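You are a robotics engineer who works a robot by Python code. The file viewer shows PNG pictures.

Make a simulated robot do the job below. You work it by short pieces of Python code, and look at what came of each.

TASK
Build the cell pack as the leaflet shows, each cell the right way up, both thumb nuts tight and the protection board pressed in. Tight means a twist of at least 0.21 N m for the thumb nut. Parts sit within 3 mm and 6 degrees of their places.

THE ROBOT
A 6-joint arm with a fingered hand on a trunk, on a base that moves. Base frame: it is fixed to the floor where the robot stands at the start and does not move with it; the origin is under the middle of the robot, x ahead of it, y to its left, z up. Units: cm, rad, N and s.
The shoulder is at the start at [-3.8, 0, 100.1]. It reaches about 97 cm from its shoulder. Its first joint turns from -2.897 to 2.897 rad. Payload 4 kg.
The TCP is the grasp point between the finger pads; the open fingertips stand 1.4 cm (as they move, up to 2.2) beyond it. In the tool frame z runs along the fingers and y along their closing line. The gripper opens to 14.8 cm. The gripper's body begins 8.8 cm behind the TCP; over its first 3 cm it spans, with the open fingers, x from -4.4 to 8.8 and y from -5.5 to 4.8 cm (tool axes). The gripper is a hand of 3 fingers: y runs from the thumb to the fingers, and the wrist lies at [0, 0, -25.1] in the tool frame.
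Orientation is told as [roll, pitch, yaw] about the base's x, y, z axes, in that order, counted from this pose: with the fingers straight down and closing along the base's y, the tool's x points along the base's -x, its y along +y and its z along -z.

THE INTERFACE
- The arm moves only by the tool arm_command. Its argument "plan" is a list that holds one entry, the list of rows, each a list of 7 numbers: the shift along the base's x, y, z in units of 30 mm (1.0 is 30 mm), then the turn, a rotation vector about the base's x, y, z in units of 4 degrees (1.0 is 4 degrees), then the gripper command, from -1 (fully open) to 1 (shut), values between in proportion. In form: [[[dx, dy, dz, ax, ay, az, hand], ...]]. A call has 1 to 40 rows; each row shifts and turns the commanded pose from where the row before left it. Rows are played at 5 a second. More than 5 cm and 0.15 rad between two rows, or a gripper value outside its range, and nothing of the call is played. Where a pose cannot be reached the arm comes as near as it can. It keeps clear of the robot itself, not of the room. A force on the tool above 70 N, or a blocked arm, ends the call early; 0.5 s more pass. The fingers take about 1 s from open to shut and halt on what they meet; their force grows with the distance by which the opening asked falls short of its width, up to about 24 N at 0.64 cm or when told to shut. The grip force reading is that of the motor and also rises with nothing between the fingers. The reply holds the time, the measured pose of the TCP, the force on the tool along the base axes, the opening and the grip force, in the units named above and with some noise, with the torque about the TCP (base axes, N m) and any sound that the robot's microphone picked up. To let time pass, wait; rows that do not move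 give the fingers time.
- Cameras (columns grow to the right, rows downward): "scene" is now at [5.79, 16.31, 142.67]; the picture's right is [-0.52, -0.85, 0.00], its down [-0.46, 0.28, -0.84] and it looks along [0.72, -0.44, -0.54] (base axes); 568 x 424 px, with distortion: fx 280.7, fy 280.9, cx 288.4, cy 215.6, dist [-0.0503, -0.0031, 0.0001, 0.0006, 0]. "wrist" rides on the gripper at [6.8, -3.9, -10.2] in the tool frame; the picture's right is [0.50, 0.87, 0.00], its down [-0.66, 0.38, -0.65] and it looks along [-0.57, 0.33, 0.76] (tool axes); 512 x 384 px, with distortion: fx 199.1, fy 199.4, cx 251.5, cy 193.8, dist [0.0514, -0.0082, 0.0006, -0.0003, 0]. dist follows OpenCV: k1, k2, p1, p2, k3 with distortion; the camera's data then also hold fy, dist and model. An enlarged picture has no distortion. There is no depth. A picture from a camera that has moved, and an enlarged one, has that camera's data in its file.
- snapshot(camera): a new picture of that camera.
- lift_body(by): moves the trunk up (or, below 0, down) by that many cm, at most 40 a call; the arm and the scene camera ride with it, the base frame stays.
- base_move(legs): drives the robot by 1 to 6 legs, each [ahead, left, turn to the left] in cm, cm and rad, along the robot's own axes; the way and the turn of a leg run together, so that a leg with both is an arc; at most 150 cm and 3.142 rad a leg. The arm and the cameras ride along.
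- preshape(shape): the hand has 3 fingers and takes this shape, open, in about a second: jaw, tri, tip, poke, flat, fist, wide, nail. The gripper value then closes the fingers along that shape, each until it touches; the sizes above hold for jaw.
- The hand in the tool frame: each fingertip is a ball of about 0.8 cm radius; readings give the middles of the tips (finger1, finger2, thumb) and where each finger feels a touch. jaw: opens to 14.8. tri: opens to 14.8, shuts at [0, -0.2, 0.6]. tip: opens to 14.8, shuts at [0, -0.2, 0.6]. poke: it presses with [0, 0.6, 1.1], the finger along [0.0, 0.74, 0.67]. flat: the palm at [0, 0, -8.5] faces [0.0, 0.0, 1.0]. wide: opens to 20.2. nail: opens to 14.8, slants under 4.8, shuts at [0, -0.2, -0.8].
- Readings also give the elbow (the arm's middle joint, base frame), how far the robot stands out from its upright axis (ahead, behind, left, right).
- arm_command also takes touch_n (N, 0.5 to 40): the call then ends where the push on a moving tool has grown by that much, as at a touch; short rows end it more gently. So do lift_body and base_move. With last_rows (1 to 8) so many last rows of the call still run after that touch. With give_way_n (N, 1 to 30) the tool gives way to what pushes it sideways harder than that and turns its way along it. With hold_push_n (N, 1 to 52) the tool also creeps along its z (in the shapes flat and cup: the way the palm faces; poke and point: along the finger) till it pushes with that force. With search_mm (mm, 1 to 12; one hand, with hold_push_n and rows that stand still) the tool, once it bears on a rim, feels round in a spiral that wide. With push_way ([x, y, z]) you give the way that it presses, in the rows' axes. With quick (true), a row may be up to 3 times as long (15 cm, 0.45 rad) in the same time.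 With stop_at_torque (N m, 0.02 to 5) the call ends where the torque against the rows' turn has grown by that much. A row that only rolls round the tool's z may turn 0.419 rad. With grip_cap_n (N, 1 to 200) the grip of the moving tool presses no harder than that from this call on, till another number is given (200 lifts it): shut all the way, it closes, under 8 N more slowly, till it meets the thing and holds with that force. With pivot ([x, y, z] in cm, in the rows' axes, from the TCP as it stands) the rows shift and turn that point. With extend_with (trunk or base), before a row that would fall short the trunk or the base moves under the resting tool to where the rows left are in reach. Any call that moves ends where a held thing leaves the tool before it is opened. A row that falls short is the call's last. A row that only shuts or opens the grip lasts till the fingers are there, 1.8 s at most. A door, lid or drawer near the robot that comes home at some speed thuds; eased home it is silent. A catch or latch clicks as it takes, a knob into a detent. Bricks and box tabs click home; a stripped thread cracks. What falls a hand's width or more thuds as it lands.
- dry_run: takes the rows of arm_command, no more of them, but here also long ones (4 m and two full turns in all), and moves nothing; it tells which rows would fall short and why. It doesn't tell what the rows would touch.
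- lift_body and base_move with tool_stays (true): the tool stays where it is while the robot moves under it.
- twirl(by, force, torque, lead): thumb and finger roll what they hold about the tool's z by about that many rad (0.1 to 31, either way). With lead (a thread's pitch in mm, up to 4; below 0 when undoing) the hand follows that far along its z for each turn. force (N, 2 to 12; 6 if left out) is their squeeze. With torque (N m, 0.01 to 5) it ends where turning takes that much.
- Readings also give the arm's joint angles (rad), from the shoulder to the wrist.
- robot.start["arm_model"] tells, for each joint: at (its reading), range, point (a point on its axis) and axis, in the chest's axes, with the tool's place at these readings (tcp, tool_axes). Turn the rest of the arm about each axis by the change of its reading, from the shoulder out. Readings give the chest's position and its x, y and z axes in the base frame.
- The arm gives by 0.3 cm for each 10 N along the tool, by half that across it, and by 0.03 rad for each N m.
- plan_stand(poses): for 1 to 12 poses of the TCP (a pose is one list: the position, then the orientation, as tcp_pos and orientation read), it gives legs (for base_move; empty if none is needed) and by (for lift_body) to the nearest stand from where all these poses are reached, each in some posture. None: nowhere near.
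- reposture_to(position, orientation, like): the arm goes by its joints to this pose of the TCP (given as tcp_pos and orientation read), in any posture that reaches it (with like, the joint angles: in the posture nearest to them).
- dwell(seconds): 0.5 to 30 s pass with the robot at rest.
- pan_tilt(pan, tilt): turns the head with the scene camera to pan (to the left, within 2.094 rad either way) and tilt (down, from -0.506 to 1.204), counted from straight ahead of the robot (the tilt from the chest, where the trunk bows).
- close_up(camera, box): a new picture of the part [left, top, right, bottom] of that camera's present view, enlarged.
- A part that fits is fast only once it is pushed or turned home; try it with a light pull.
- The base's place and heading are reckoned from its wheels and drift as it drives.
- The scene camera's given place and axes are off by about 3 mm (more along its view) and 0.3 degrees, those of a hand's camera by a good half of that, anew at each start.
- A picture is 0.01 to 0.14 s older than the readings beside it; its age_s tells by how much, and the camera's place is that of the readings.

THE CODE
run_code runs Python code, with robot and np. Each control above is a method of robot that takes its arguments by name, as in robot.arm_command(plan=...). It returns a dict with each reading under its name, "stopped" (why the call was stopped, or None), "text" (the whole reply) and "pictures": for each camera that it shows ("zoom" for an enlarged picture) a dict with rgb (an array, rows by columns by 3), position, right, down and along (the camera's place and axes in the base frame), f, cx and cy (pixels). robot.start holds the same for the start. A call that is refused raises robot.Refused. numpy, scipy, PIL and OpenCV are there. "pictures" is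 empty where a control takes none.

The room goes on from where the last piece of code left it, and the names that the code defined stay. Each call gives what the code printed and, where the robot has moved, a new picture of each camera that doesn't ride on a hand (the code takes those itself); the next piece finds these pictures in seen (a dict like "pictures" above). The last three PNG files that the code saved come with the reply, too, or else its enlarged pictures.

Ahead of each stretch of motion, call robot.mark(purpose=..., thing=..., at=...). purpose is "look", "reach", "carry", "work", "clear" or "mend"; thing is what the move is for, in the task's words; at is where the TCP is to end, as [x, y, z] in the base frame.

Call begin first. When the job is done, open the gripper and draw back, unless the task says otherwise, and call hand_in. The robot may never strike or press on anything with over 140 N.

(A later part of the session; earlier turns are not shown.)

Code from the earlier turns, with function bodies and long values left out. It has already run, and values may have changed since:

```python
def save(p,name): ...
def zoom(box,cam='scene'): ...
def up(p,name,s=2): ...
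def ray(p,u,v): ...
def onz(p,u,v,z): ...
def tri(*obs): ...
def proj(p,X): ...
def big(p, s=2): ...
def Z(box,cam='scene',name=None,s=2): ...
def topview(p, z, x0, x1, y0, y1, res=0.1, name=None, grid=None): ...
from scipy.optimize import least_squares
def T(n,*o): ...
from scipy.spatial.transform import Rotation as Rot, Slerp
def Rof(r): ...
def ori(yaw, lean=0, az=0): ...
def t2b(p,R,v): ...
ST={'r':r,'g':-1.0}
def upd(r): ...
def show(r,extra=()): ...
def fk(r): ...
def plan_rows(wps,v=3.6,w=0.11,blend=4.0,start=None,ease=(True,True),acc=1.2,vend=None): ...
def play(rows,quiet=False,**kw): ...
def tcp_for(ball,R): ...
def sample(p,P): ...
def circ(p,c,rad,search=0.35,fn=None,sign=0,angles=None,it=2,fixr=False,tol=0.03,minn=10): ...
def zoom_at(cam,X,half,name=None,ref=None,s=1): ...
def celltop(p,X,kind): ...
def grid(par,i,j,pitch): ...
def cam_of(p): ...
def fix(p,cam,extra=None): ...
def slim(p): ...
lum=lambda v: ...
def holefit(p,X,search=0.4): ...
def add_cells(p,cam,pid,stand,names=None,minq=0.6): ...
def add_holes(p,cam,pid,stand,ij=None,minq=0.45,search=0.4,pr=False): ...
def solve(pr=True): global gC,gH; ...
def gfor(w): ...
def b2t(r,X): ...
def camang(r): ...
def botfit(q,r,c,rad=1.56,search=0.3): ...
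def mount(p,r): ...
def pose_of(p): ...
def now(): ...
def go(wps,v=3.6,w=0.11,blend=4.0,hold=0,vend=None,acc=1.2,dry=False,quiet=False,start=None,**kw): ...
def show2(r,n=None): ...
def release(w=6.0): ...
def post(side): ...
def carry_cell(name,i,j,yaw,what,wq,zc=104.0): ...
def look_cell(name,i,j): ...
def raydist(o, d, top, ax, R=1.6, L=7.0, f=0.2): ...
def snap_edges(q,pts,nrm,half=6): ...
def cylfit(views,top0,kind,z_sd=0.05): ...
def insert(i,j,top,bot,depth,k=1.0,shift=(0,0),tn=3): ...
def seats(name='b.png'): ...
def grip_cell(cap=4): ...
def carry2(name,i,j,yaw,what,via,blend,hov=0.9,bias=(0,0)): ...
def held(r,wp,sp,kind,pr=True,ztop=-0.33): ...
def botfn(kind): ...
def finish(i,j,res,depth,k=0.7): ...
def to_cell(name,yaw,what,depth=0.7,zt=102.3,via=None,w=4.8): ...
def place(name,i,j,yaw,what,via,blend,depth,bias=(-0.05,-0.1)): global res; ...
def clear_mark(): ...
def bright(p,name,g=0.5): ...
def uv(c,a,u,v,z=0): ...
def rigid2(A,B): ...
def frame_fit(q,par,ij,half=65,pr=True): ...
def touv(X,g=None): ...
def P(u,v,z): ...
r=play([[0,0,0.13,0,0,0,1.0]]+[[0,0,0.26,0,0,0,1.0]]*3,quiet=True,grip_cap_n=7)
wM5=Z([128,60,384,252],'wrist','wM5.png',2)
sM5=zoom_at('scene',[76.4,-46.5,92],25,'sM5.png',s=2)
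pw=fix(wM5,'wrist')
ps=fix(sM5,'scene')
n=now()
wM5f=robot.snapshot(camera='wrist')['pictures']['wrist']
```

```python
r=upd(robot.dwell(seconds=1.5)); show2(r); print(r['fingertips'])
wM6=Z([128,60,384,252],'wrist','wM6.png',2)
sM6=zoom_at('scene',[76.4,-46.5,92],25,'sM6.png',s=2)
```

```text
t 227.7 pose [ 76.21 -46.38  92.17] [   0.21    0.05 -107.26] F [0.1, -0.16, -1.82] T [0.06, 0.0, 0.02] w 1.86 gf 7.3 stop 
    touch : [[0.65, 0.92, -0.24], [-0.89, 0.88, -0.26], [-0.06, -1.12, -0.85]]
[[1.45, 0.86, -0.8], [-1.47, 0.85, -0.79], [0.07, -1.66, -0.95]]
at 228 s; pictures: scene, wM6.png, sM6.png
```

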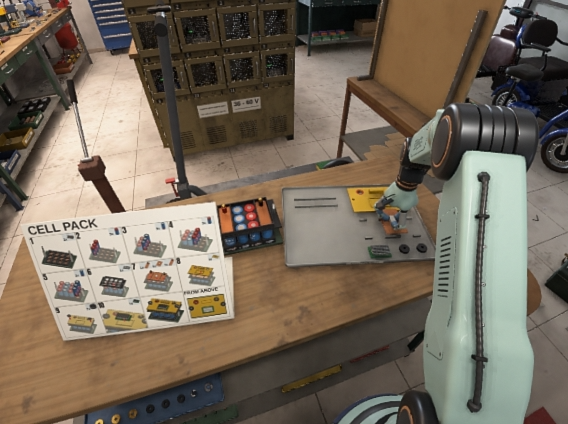

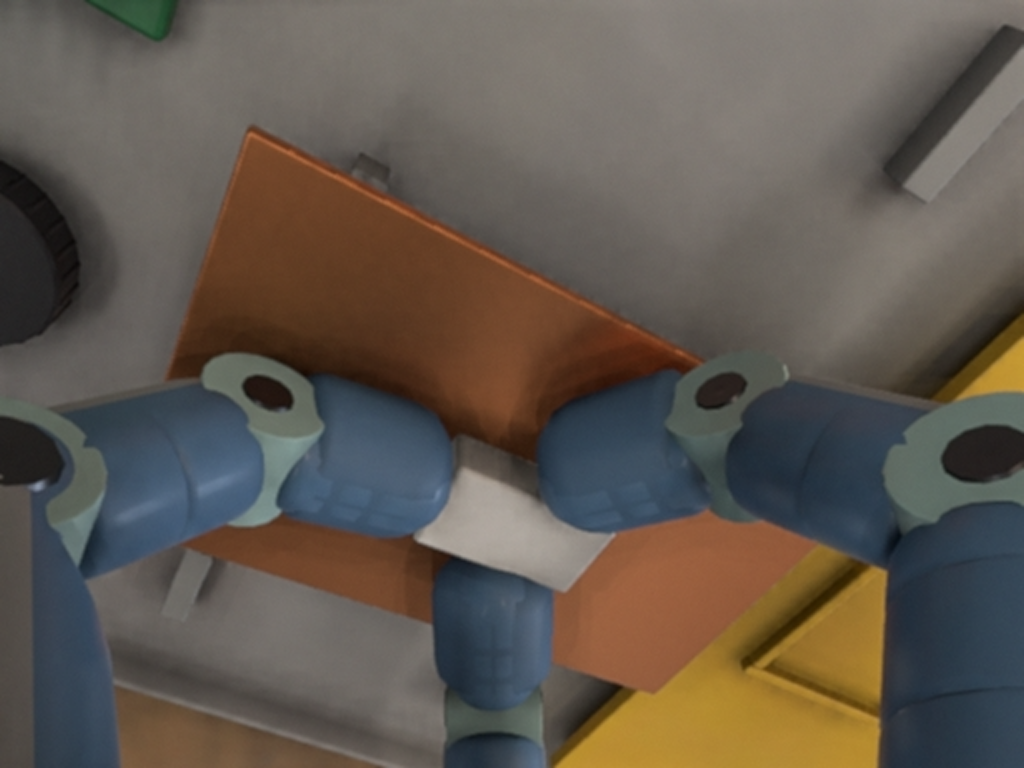

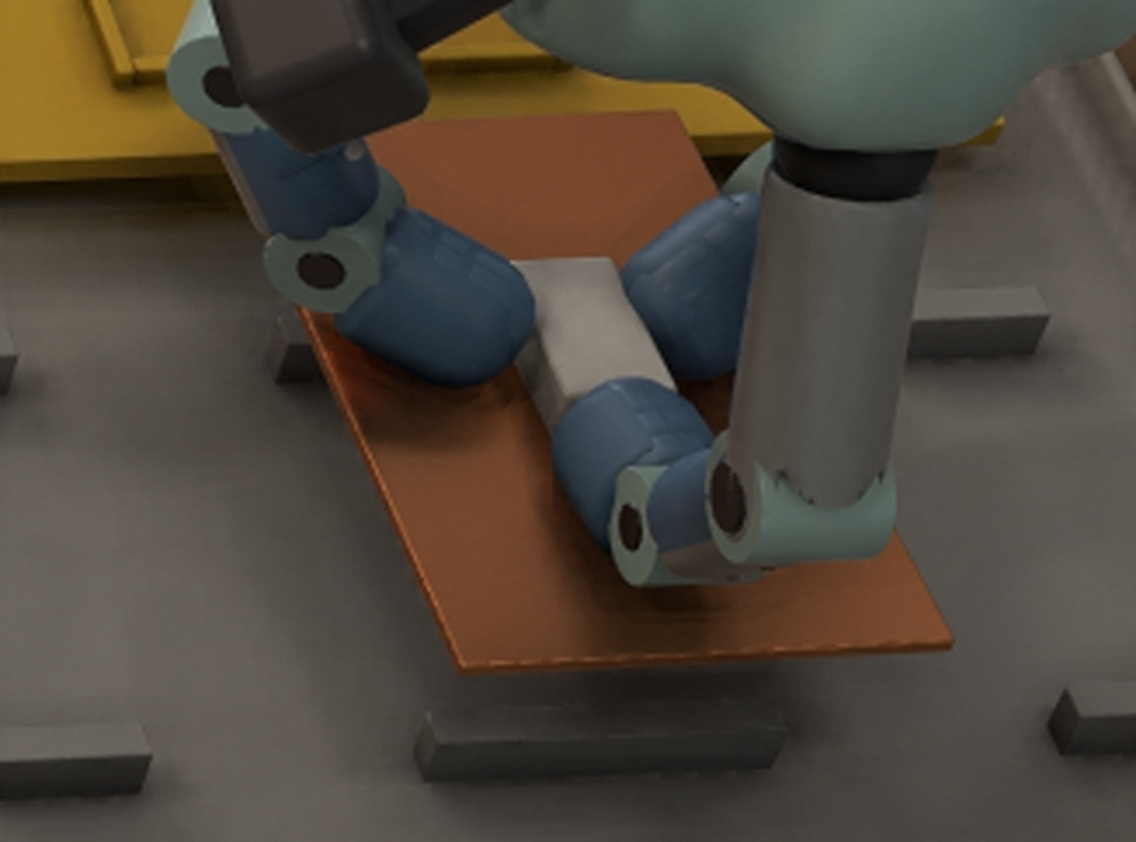

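```python
def fitpose(obs,x0,lines=(),verbose=True):
    # obs: (pic, local xyz, px); lines: (pic, localA, localB, px); x=(x,y,z,rx,ry,rz)
    def W(x,L): return x[:3]+Rot.from_euler('xyz',x[3:6]).apply(L)
    def res(x):
        out=[]
        for p,L,px in obs:
            o,d=ray(p,*px); out+=list(np.cross(W(x,L)-o,d))
        for p,A,B,px in lines:
            o,d=ray(p,*px); a=W(x,A); b=W(x,B); nn=np.cross(d,b-a); out.append((a-o)@nn/np.linalg.norm(nn))
        return np.array(out)
    s=least_squares(res,x0)
    if verbose: print('pose',s.x[:3],np.degrees(s.x[3:]),'rms',np.sqrt((s.fun**2).mean()))
    return s.x
a,b=10.86/2,6.76/2
Mc={'fl':(-a,b,0),'fr':(-a,-b,0),'bl':(a,b,0),'br':(a,-b,0)}
pw=fix(wM6,'wrist'); ps=fix(sM6,'scene'); n=now()
xM=fitpose([(pw,Mc['fl'],(249,130)),(pw,Mc['br'],(654,692)),(ps,Mc['fl'],(460,663)),(ps,Mc['fr'],(951,643)),(ps,Mc['br'],(677,111)),(pw,(1.365,-.775,.97),(567,591)),(ps,(1.365,-.775,.97),(610,258)),(pw,(-1.365,-.775,.97),(416,540))],
 np.r_[76.4,-46.6,92,0,0,-0.3],[(pw,Mc['fl'],Mc['bl'],(690,362)),(pw,Mc['fl'],Mc['fr'],(166,375)),(pw,Mc['fr'],Mc['br'],(190,548)),(pw,Mc['bl'],Mc['br'],(815,548)),(ps,Mc['fl'],Mc['bl'],(300,310)),(ps,Mc['bl'],Mc['br'],(400,121))])
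RM=Rof(n).inv()*Rot.from_euler('xyz',xM[3:]); tM=Rof(n).inv().apply(xM[:3]-n['tcp_pos']); print(tM,RM.as_euler('xyz',degrees=True),n)
```

```text
pose [ 76.49 -46.56  92.1 ] [  0.52   3.61 -16.57] rms 0.03727377071061132
[ 0.09  0.33 -0.07] [ 0.48  3.82 90.69] {'tcp_pos': array([ 76.21, -46.38,  92.17]), 'orientation': array([ 0.  ,  0.  , -1.87])}
at 228 s; pictures: none, as the robot has not moved
```

```python
def tcp_for(c,Robj,t,Rrel):
    Rh=Robj*Rrel.inv(); return np.array(c)-Rh.apply(t),Rh
pT,RT=tcp_for(P(-0.03,0.06,98.25),Rot.from_euler('z',-5.0,degrees=True),tM,RM); print(pT,RT.as_euler('xyz',degrees=True))
r=go([([76.3,-46.3,96.5],None),([83.5,-26,101.8],None),([pT[0],pT[1],101.8],RT),(pT,RT)],v=2.8,acc=0.6,blend=[4,6,2],vend=0.3,hold=1)
print(r['fingertips'],touv(now()['tcp_pos']))
wM7=Z([100,60,380,270],'wrist','wM7.png',2)
sM7=zoom_at('scene',P(0,0,98),30,'sM7.png',s=2)
```

```text
[89.6  -2.97 98.29] [  3.83  -0.43 -95.69]
t 232.9 pose [89.69 -3.04 98.26] [  3.37  -0.46 -96.02] F [-0.5, -0.2, -1.0] T [-0.01, 0.02, 0.04] w 1.81 gf 6.8 stop 
    touch : [[0.88, 0.92, -0.25], [-0.81, 0.96, -0.25], [-0.01, -0.98, -0.8]]
[[1.45, 0.86, -0.8], [-1.47, 0.85, -0.79], [-0.03, -1.69, -0.74]] [-0.26  0.08 98.26]
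at 233 s; pictures: scene, wM7.png, sM7.png
```

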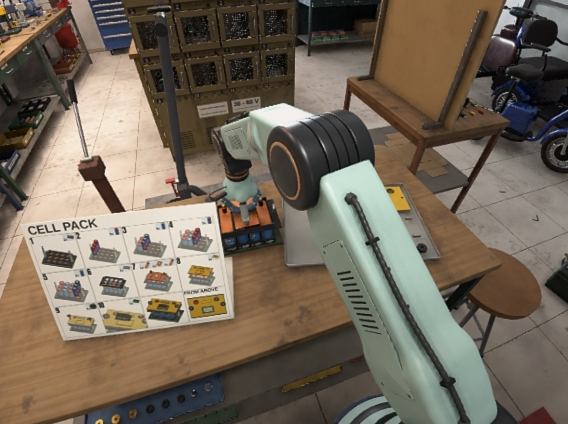

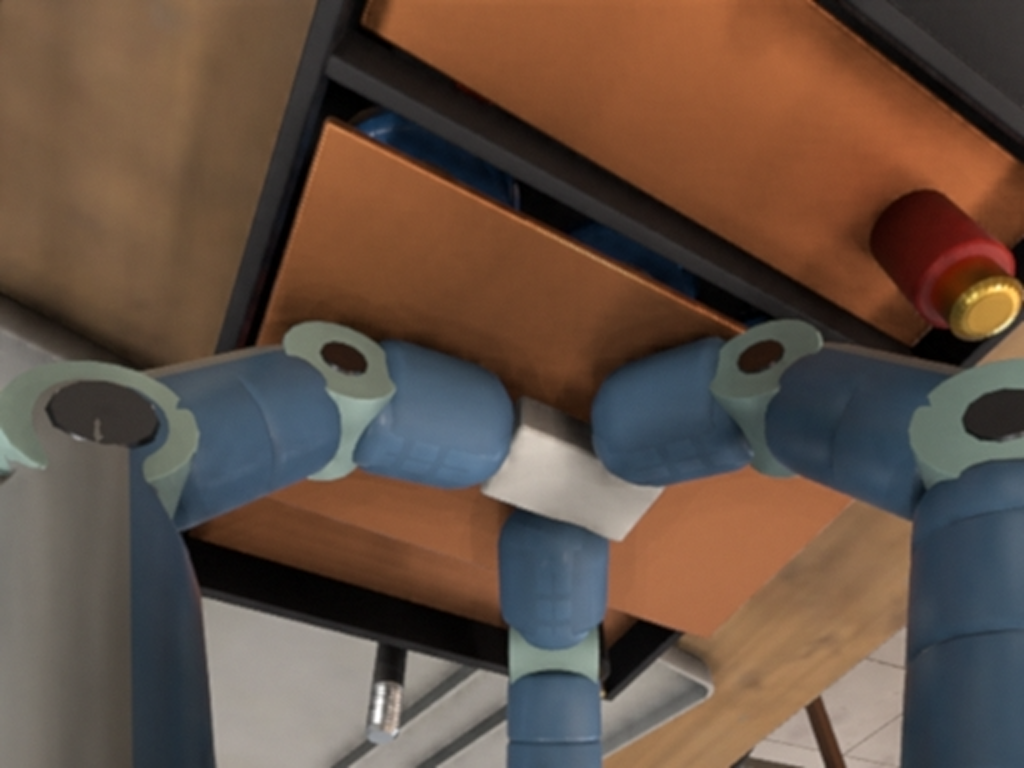

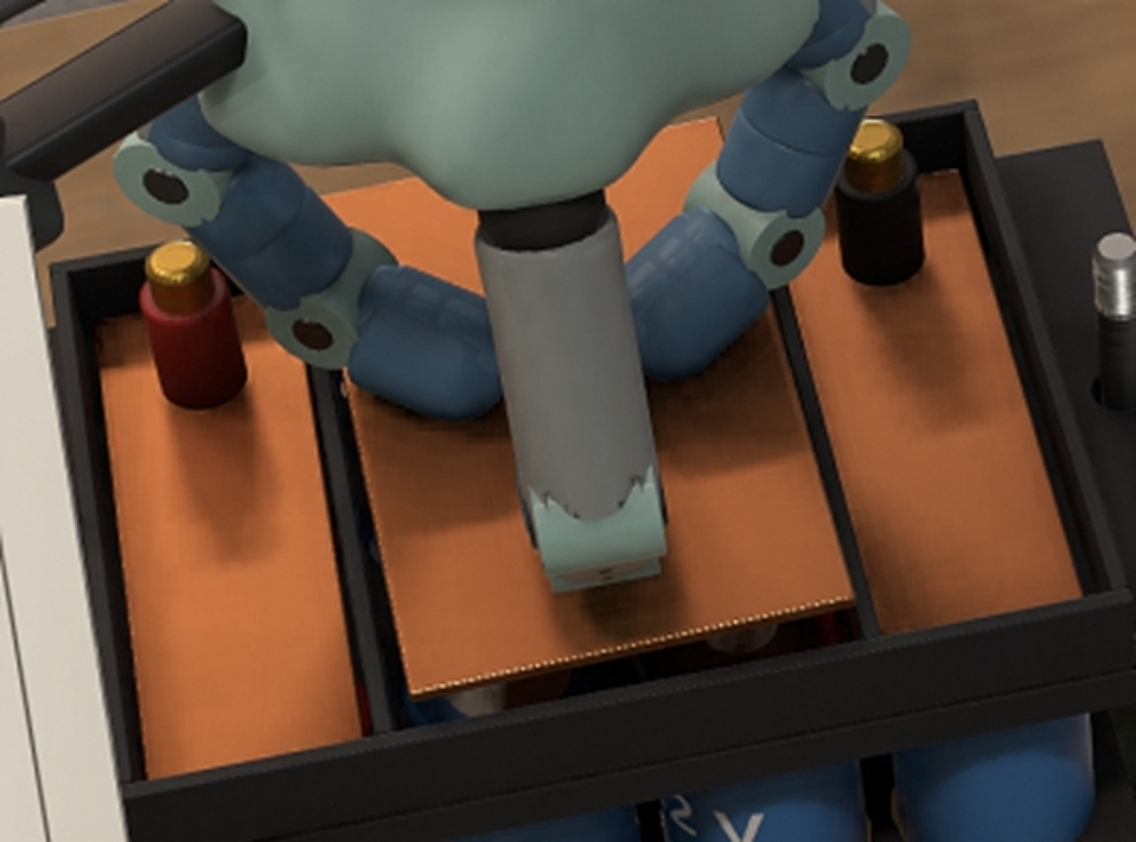

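```python
pw=fix(wM7,'wrist'); ps=fix(sM7,'scene'); n=now()
xM=fitpose([(pw,Mc['fl'],(327,120)),(pw,Mc['br'],(708,637)),(ps,Mc['fl'],(410,693)),(ps,Mc['fr'],(853,598)),(ps,Mc['br'],(716,118)),(pw,(1.365,-.775,.97),(619,541)),(pw,(-1.365,-.775,.97),(483,490))],
 np.r_[90,-3,98,0,0,-0.1],[(pw,Mc['fl'],Mc['bl'],(738,330)),(pw,Mc['fl'],Mc['fr'],(256,345)),(pw,Mc['bl'],Mc['br'],(850,505)),(ps,Mc['fl'],Mc['bl'],(346,380)),(ps,Mc['bl'],Mc['br'],(330,195))])
print(touv(xM[:3]))
for nm,a_,b_ in [('fl',(327,120),(410,693)),('br',(708,637),(716,118)),('pocket fl',(326,77),(392,731)),('red post',(987,307),(177,258))]:
    X,e=tri((pw,*a_),(ps,*b_)); print(nm,touv(X),np.round(e,2))
print('scene pocket',[touv(onz(ps,*px,97.42))[:2] for px in [(392,731),(863,640),(880,637),(372,735),(128,797),(52,267),(975,100)]])
print('wrist pocket',[touv(onz(pw,*px,97.42))[:2] for px in [(326,77),(333,57),(750,320),(606,697)]])
```

```text
pose [90.06 -3.17 98.05] [-0.5  -1.62 -3.96] rms 0.02213460853183536
[ 0.12 -0.01 98.05]
fl [-5.4   3.24 97.88] [0.01 0.01]
br [ 5.67 -3.27 98.2 ] [0.03 0.03]
pocket fl [-5.61  3.59 97.38] [0.02 0.02]
red post [ 3.84  5.63 98.81] [0.04 0.04]
scene pocket [array([-5.66,  3.6 ]), array([-5.66, -3.53]), array([-5.67, -3.79]), array([-5.66,  3.9 ]), array([-5.95,  7.53]), array([5.7 , 7.68]), array([ 5.81, -7.61])]
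wrist pocket [array([-5.6 ,  3.58]), array([-5.59,  3.84]), array([1.66, 3.38]), array([ 5.68, -7.53])]
at 233 s; pictures: none, as the robot has not moved
```

```python
n=now()
RM=Rof(n).inv()*Rot.from_euler('xyz',xM[3:]); tM=Rof(n).inv().apply(xM[:3]-n['tcp_pos'])
Ro=Rot.from_euler('xyz',[0,-0.6,-5.05],degrees=True)
p1,R1=tcp_for(P(-0.08,0.03,97.9),Ro,tM,RM); p2,_=tcp_for(P(-0.08,0.03,96.2),Ro,tM,RM)
r=go([(p1,R1),(p2,R1)],v=0.4,acc=0.3,blend=0.1,touch_n=2.5,start=n)
print(r['fingertips'],touv(now()['tcp_pos']))
wM8=Z([100,60,380,270],'wrist','wM8.png',2)
sM8=zoom_at('scene',P(0,0,98),30,'sM8.png',s=2)
```

```text
t 234.9 pose [89.4  -2.92 96.79] [  2.71  -0.12 -97.03] F [0.2, -0.2, -1.2] T [0.03, -0.03, -0.01] w 1.83 gf 6.8 stop stopped in row 7: the force on the tool changed by as much as was asked; the commanded pos
    touch : [[0.74, 0.94, -0.28], [-0.83, 1.02, -0.16], [-0.04, -0.99, -0.77]]
[[1.5, 0.86, -0.73], [-1.4, 0.92, -0.83], [-0.02, -1.61, -0.89]] [-0.56  0.18 96.79]
at 235 s; pictures: scene, wM8.png, sM8.png
```

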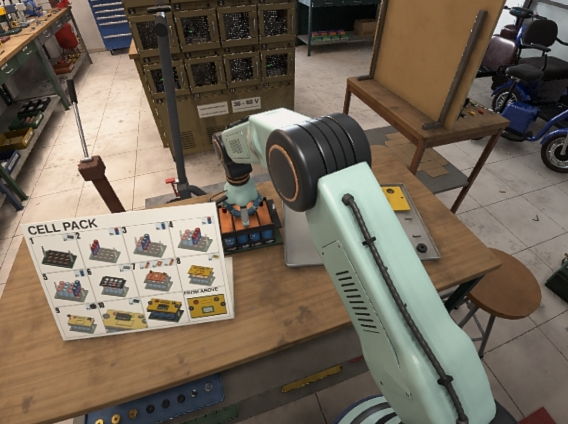

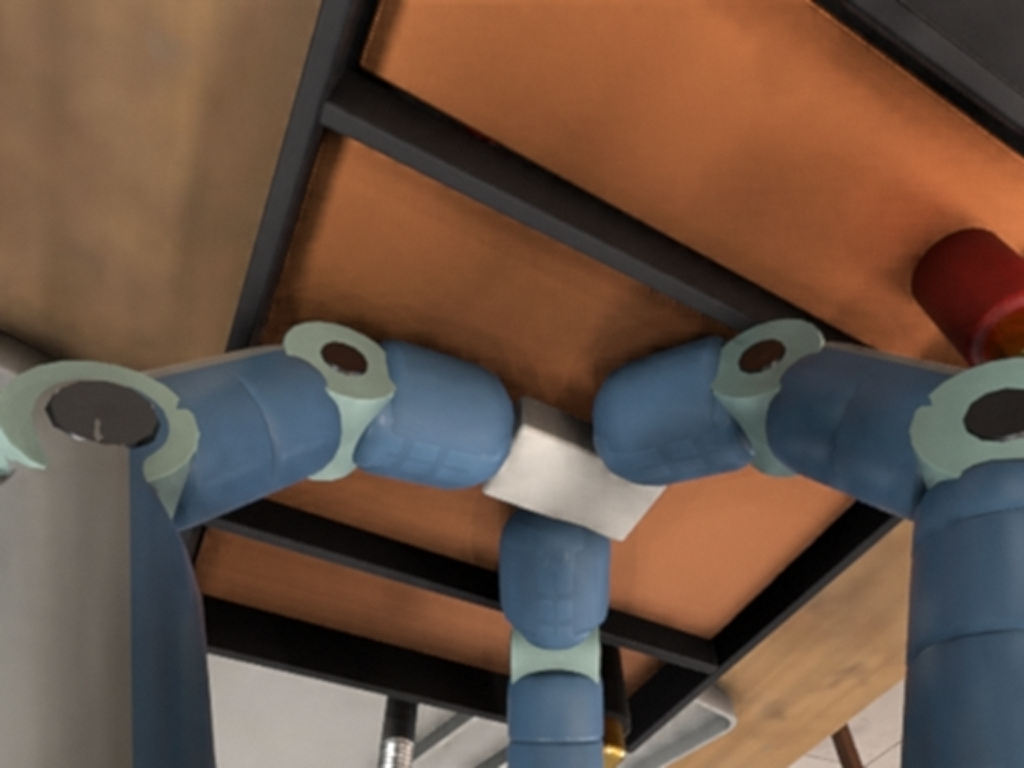

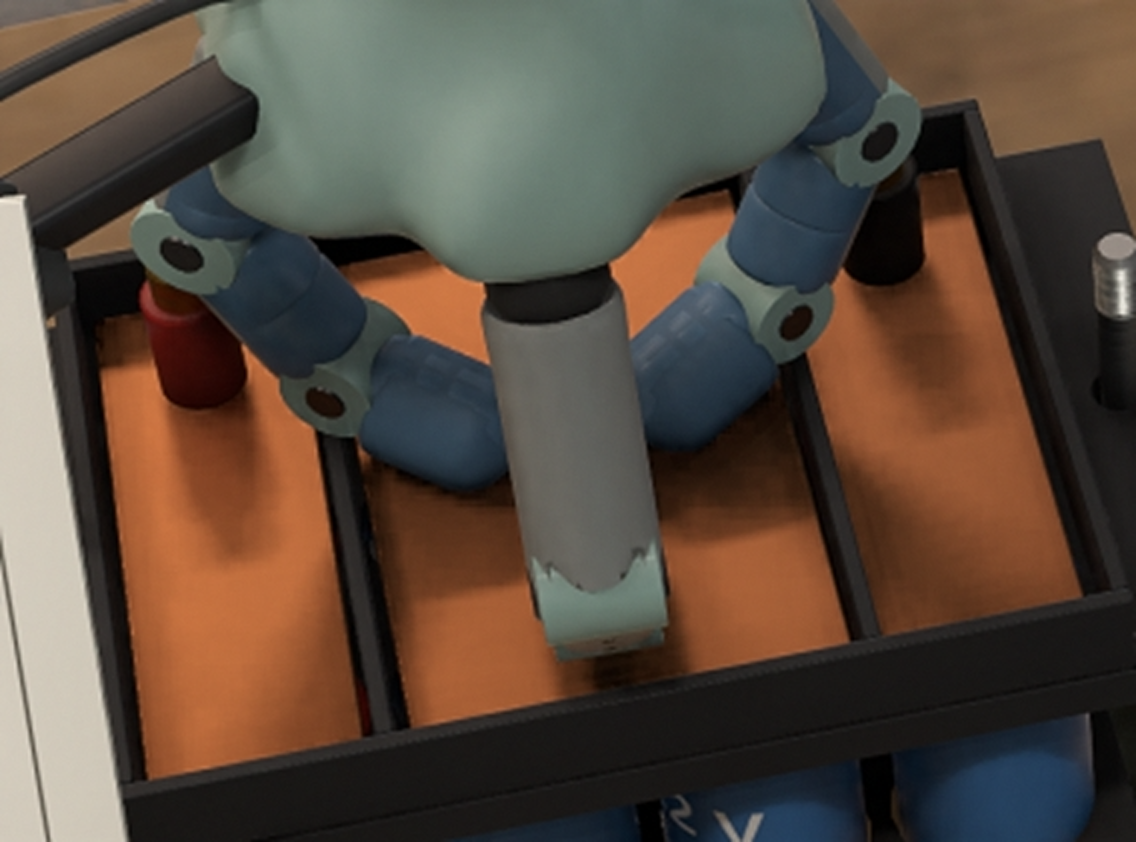

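```python
n=now(); p=n['tcp_pos']
robot.mark(purpose='clear',thing='wide middle busbar',at=[p[0],p[1],103.5])
r=play([[0,0,0.04,0,0,0,gfor(2.9)],[0,0,0.03,0,0,0,gfor(2.9)],[0,0,0,0,0,0,gfor(2.9)]],quiet=True); show2(r); print(r['fingertips'])
wM9=Z([100,60,380,270],'wrist','wM9.png',2)
```

```text
t 236.0 pose [89.47 -2.98 97.25] [  2.77  -0.22 -97.14] F [0.2, -0.1, 0.4] T [0.0, 0.02, -0.04] w 2.86 gf 0.1 stop 
[[1.88, 1.12, -0.8], [-1.94, 1.07, -0.81], [0.03, -2.22, -0.86]]
at 236 s; pictures: scene, wM9.png
```

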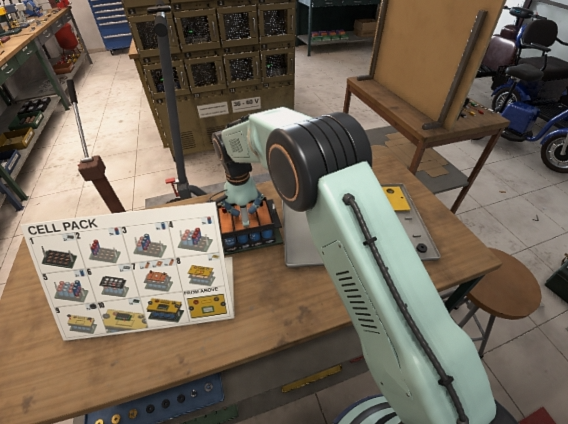

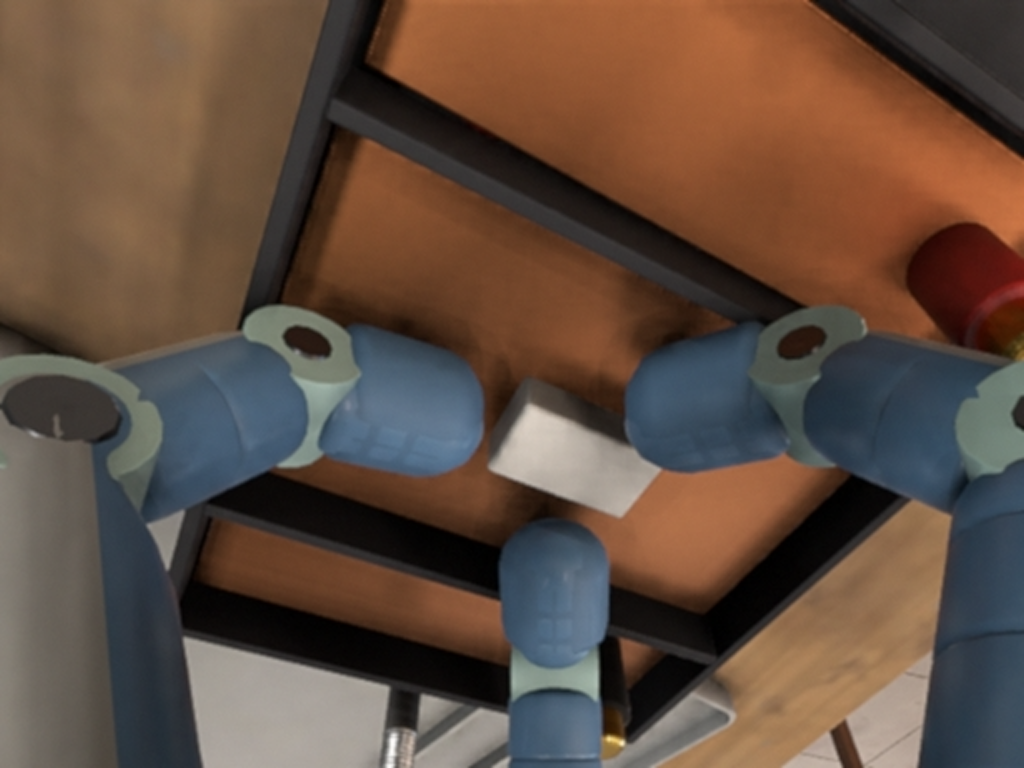

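```python
n=now(); p=n['tcp_pos']
robot.mark(purpose='reach',thing='cover',at=[92.3,-52.0,91.2])
wps=[([p[0],p[1],102.6],ori(-97),None),([90.5,-17,102.6],ori(-75),gfor(7)),([92.0,-38,98.0],ori(-17.2),gfor(14.8))]
rows=go(wps,v=4.2,w=0.14,blend=[2,5],dry=True)
r=go(wps,v=4.2,w=0.14,blend=[2,5])
sP2=zoom_at('scene',P(0,0,97),40,'sP2.png',s=2)
```

```text
16 every row is in reach
fingertips at the last pose, as now bent (base frame): [[90.4, -36.4, 98.6], [94.1, -37.5, 98.6], [91.3, -40.1, 98.6]]
t 239.4 pose [ 92.   -37.96  97.92] [ -0.12  -0.06 -17.22] F [0.8, 0.0, -0.7] T [-0.02, 0.0, 0.02] w 14.66 gf 0.1 stop
at 239 s; pictures: scene, sP2.png
```

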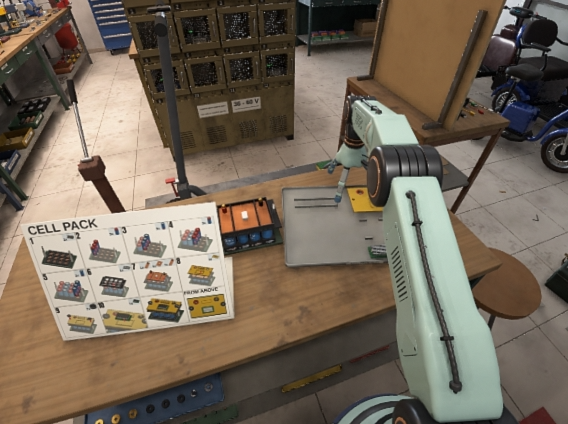

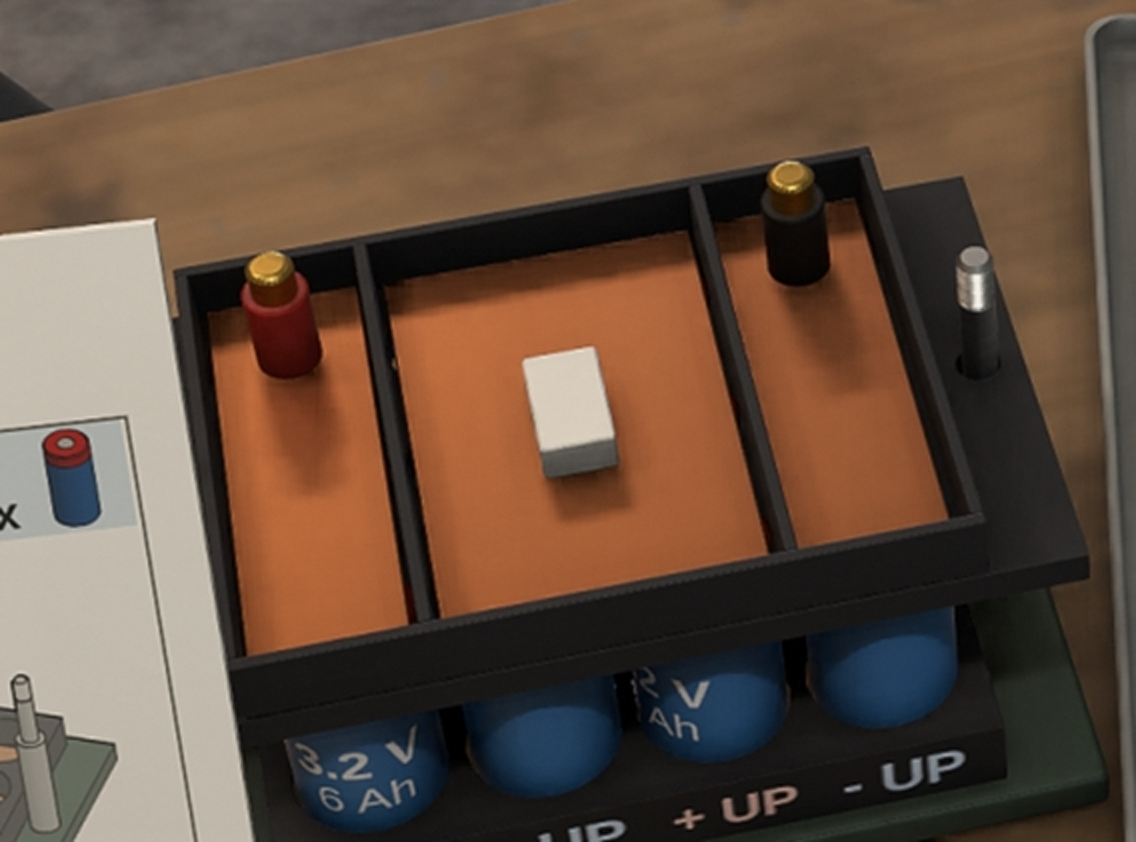

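```python
s=seen['scene']
for nm,px,z in [('stool seat centre',(500,281),45),('stool seat centre',(500,281),65),('stool foot',(481,357),0),('stool foot2',(447,343),0),('bench corner',(501,264),88.3),('bench edge',(250,355),88.3),('box',(556,290),0)]:
    print(nm,onz(s,*px,z))
print(ST['r']['stands out'])
```

```text
stool seat centre [  59.83 -110.59   45.  ]
stool seat centre [ 54.75 -90.01  65.  ]
stool foot [  39.54 -108.58    0.  ]
stool foot2 [ 52.59 -96.22   0.  ]
bench corner [ 53.11 -71.16  88.3 ]
bench edge [54.64  5.38 88.3 ]
box [  51.83 -187.56    0.  ]
[74.0, 26.0, 35.6, 33.2]
at 239 s; pictures: none, as the robot has not moved
```

```python
r=upd(robot.base_move(legs=[[0,-14,0]])); show2(r); print(r['robot x, y, heading'])
r=upd(robot.preshape(shape='tip')); ST['g']=-1; show2(r); print(r['fingertips'])
wC1=robot.snapshot(camera='wrist')['pictures']['wrist']; save(big(wC1,2),'wC1f.png')
wC1=Z([106,20,406,245],'wrist','wC1.png',2)
sC1=zoom_at('scene',[89,-50,91],45,'sC1.png',s=2)
```

```text
t 241.6 pose [ 92.05 -51.52  97.72] [ -0.09  -0.09 -17.26] F [-0.1, 0.0, 0.2] T [0.03, 0.02, 0.01] w 14.71 gf 0.1 stop 
[26.95, -27.32, 0.003]
t 242.5 pose [ 92.05 -51.52  97.73] [ -0.1   -0.1  -17.26] F [-1.1, -0.5, -0.7] T [0.02, 0.02, -0.04] w 14.71 gf 0.1 stop 
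[[7.1, 4.09, 0.65], [-7.08, 4.08, 0.61], [-0.1, -8.21, 0.58]]
at 242 s; pictures: scene, wC1f.png, wC1.png, sC1.png
```

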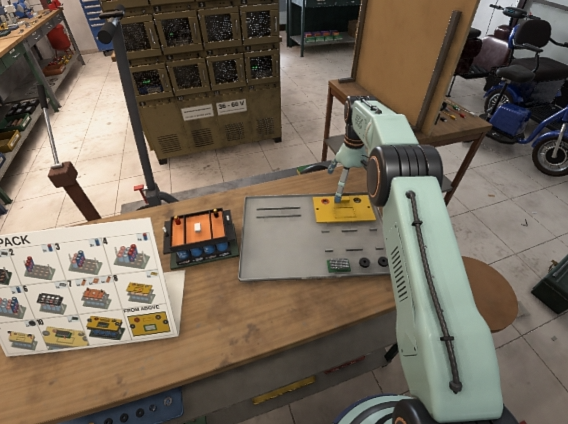

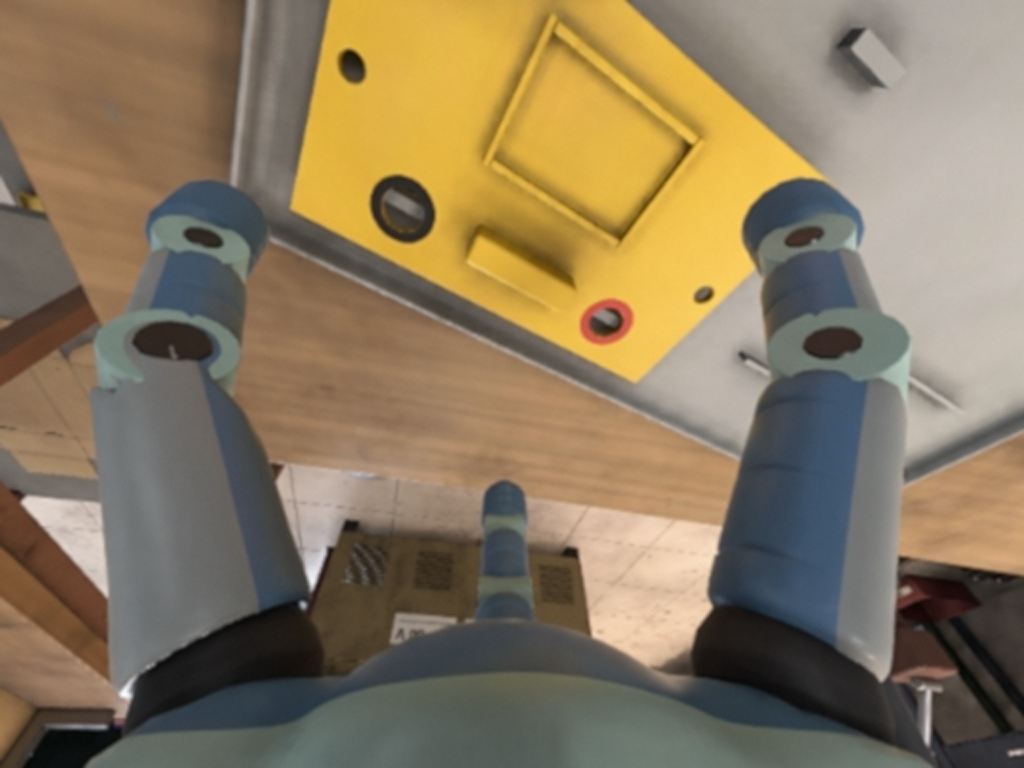

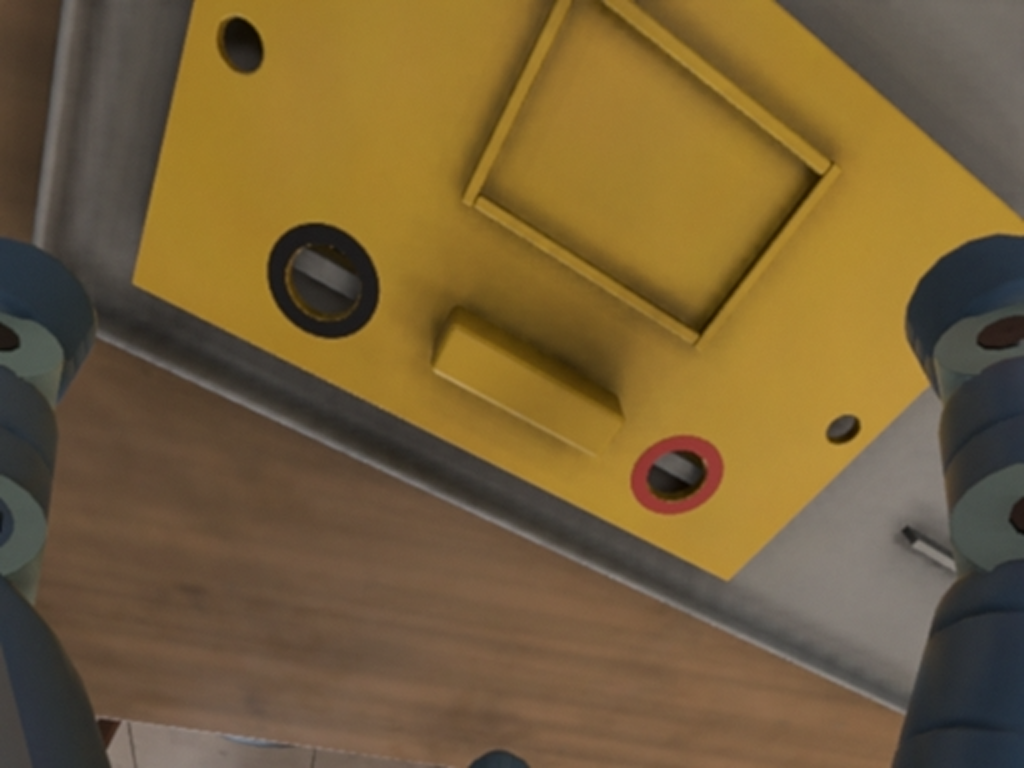

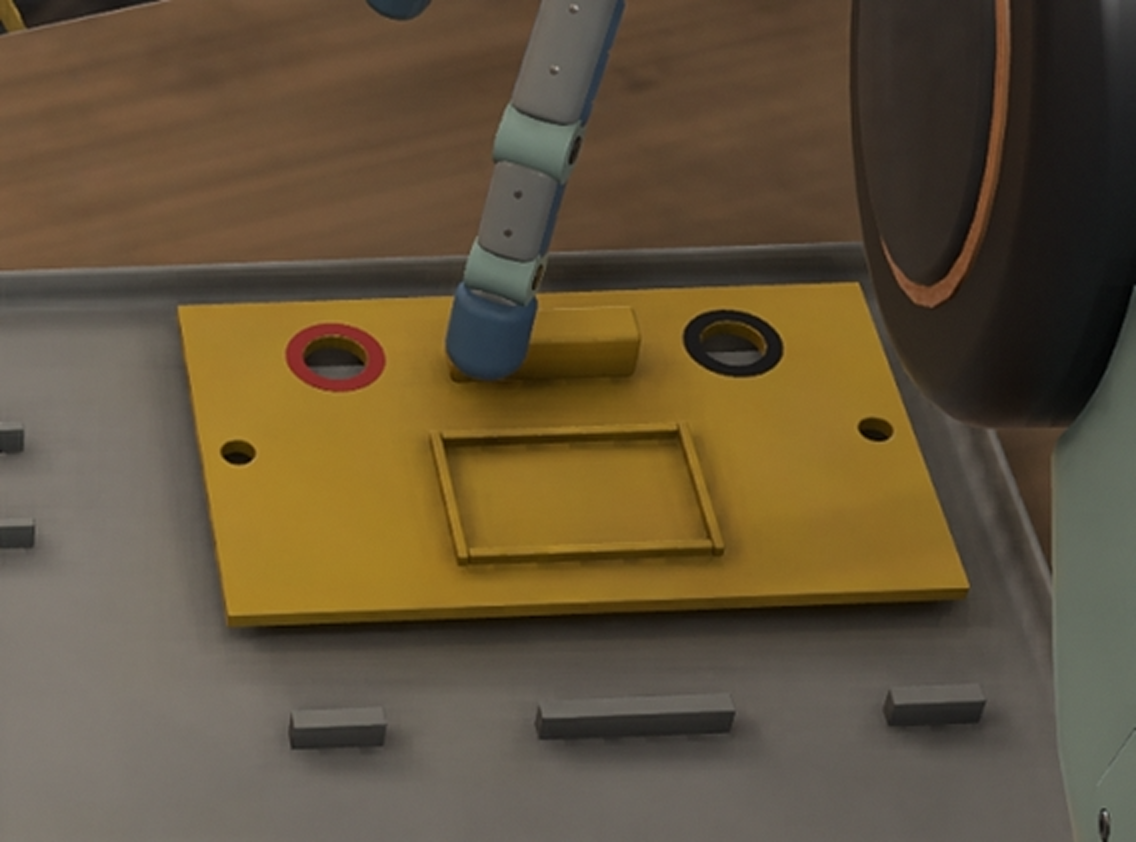

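```python
pw=fix(wC1,'wrist'); ps=fix(sC1,'scene')
pts={'holeR':((241,44),(875,429)),'holeL':((843,429),(238,452)),'ringK':((323,280),(733,343)),'ringR':((677,475),(335,357)),'c_br':((133,283),(858,282)),'c_bl':((729,580),(178,306)),
'h_br':((432,370),(632,307)),'h_fr':((455,323),(640,338)),'s_br':((464,201),(688,423)),'s_bl':((697,346),(430,432)),'s_fl':((840,169),(457,558))}
C={}
for k,(a_,b_) in pts.items():
    X,e=tri((pw,*a_),(ps,*b_)); print(k,X,np.round(e,2)); C[k]=X
cC=(C['holeR']+C['holeL'])/2; d=C['holeL']-C['holeR']; aC=np.arctan2(d[1],d[0])-np.pi/2; print(cC,np.degrees(aC),np.linalg.norm(d))
gC=np.r_[cC,aC]
for k in C: print(k,touv(C[k],gC))
zt=C['h_br'][2]
print('h_bl',touv(onz(pw,597,455,zt),gC),'h_fl',touv(onz(pw,624,421,zt),gC),'s_fr',touv(onz(ps,723,548,C['s_br'][2]),gC),'c_fl',touv(onz(ps,229,616,cC[2]),gC),'c_fr',touv(onz(ps,969,589,cC[2]),gC))
print('seat inner',[touv(onz(pw,*px,C['s_br'][2]),gC) for px in [(479,195),(699,333),(821,176)]])
sP3=zoom_at('scene',P(0,0,97),40,'sP3.png',s=2)
```

```text
holeR [ 86.36 -58.3   89.7 ] [0.02 0.02]
holeL [ 91.52 -41.5   89.73] [0.02 0.02]
ringK [ 90.68 -56.35  89.77] [0. 0.]
ringR [ 94.   -45.58  89.77] [0.01 0.01]
c_br [ 91.83 -61.05  89.66] [0.03 0.03]
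c_bl [ 97.46 -42.29  89.79] [0.03 0.03]
h_br [ 91.66 -53.36  91.29] [0.06 0.06]
h_fr [ 90.44 -52.99  91.26] [0.02 0.02]
s_br [ 88.05 -53.31  90.1 ] [0.08 0.08]
s_bl [ 90.15 -46.64  89.98] [0.03 0.03]
s_fl [ 85.65 -45.17  90.  ] [0.01 0.01]
[ 88.94 -49.9   89.72] -17.060415635220274 17.576634854426217
holeR [-0.   -8.79 89.7 ]
holeL [-0.    8.79 89.73]
ringK [ 3.56 -5.65 89.77]
ringR [ 3.57  5.62 89.77]
c_br [ 6.03 -9.81 89.66]
c_bl [ 5.91  9.78 89.79]
h_br [ 3.61 -2.5  91.29]
h_fr [ 2.34 -2.51 91.26]
s_br [ 0.15 -3.51 90.1 ]
s_bl [ 0.2   3.48 89.98]
s_fl [-4.54  3.55 90.  ]
h_bl [ 3.58  2.49 91.29] h_fl [ 2.41  2.52 91.29] s_fr [-4.63 -3.5  90.1 ] c_fl [-6.04  9.75 89.72] c_fr [-6.08 -9.77 89.72]
seat inner [array([-0.09, -3.2 , 90.1 ]), array([-0.14,  3.22, 90.1 ]), array([-4.22,  3.26, 90.1 ])]
at 242 s; pictures: sP3.png
```

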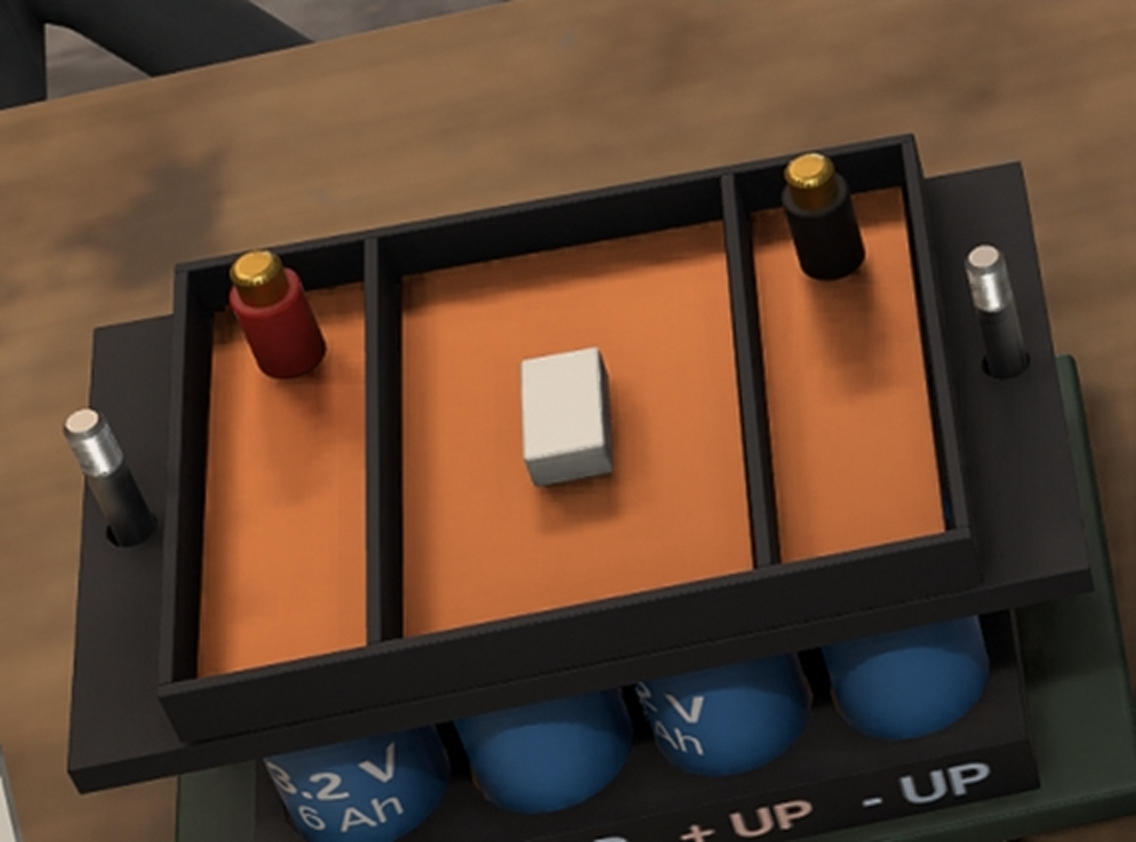

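```python
for k,rad in [('ringK',0.87),('ringR',0.87),('holeR',0.45),('holeL',0.45)]:
    for nm,p in (('w',pw),('s',ps)):
        c=C[k].copy(); o=circ(p,c,rad,0.25,tol=0.025)
        if o: print(k,nm,touv(o[0],gC),round(o[1],3),round(o[2],2))
p2=fix(sP2,'scene'); p3=fix(sP3,'scene')
for nm,a_,b_ in [('postK',(791,174),(810,168)),('postR',(269,266),(256,267)),('studR',(974,258),(985,257)),('blk fl',(543,452),(526,459)),('wall BR',(868,147),(913,134)),('wall BL',(174,270),(175,265)),('wall FR',(984,518),(969,535))]:
    X,e=tri((p2,*a_),(p3,*b_)); print(nm,touv(X),np.round(e,2))
for nm,px,z in [('postK',(810,168),98.87),('postR',(256,267),98.87),('studR',(985,257),99.2),('studL',(82,421),99.2),('wall BR',(913,134),97.42),('wall BL',(175,265),97.42),('wall FR',(969,535),97.42),('wall FL',(158,692),97.42),('holeR',(1006,362),95.95),('holeL',(130,529),95.95)]:
    print(nm,touv(onz(p3,*px,z)))
zoom_at('scene',P(2,-7,97.5),12,'a.png',s=2); zoom_at('scene',P(2,7,97.5),12,'b.png',s=2)
```

```text
ringK w [ 3.64 -5.62 89.77] 0.94 0.83
ringK s [ 3.59 -5.64 89.77] 0.934 0.99
ringR w [ 3.61  5.61 89.77] 0.873 0.96
ringR s [ 3.54  5.63 89.77] 0.875 0.96
holeR w [ 0.04 -8.78 89.7 ] 0.466 1.0
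holeR s [ 0.01 -8.81 89.7 ] 0.474 1.0
holeL w [ 0.03  8.81 89.73] 0.465 1.0
holeL s [-0.02  8.79 89.73] 0.474 1.0
postK [ 2.76 -5.48 99.79] [0.04 0.04]
postR [ 2.77  5.56 99.76] [0.05 0.05]
studR [-0.65 -8.7  99.7 ] [0.03 0.03]
blk fl [-2.3   0.78 98.07] [0.02 0.02]
wall BR [ 5.04 -7.52 98.09] [0.03 0.03]
wall BL [ 4.81  7.62 98.28] [0.03 0.03]
wall FR [-6.58 -7.52 98.23] [0.05 0.05]
postK [ 3.67 -5.39 98.87]
postR [ 3.64  5.81 98.87]
studR [-0.19 -8.68 99.2 ]
studL [-0.17  8.94 99.2 ]
wall BR [ 5.71 -7.47 97.42]
wall BL [ 5.68  7.89 97.42]
wall FR [-5.94 -7.47 97.42]
wall FL [-5.92  7.84 97.42]
holeR [-0.12 -8.62 95.95]
holeL [-0.2   9.02 95.95]
at 242 s; pictures: a.png, b.png
```

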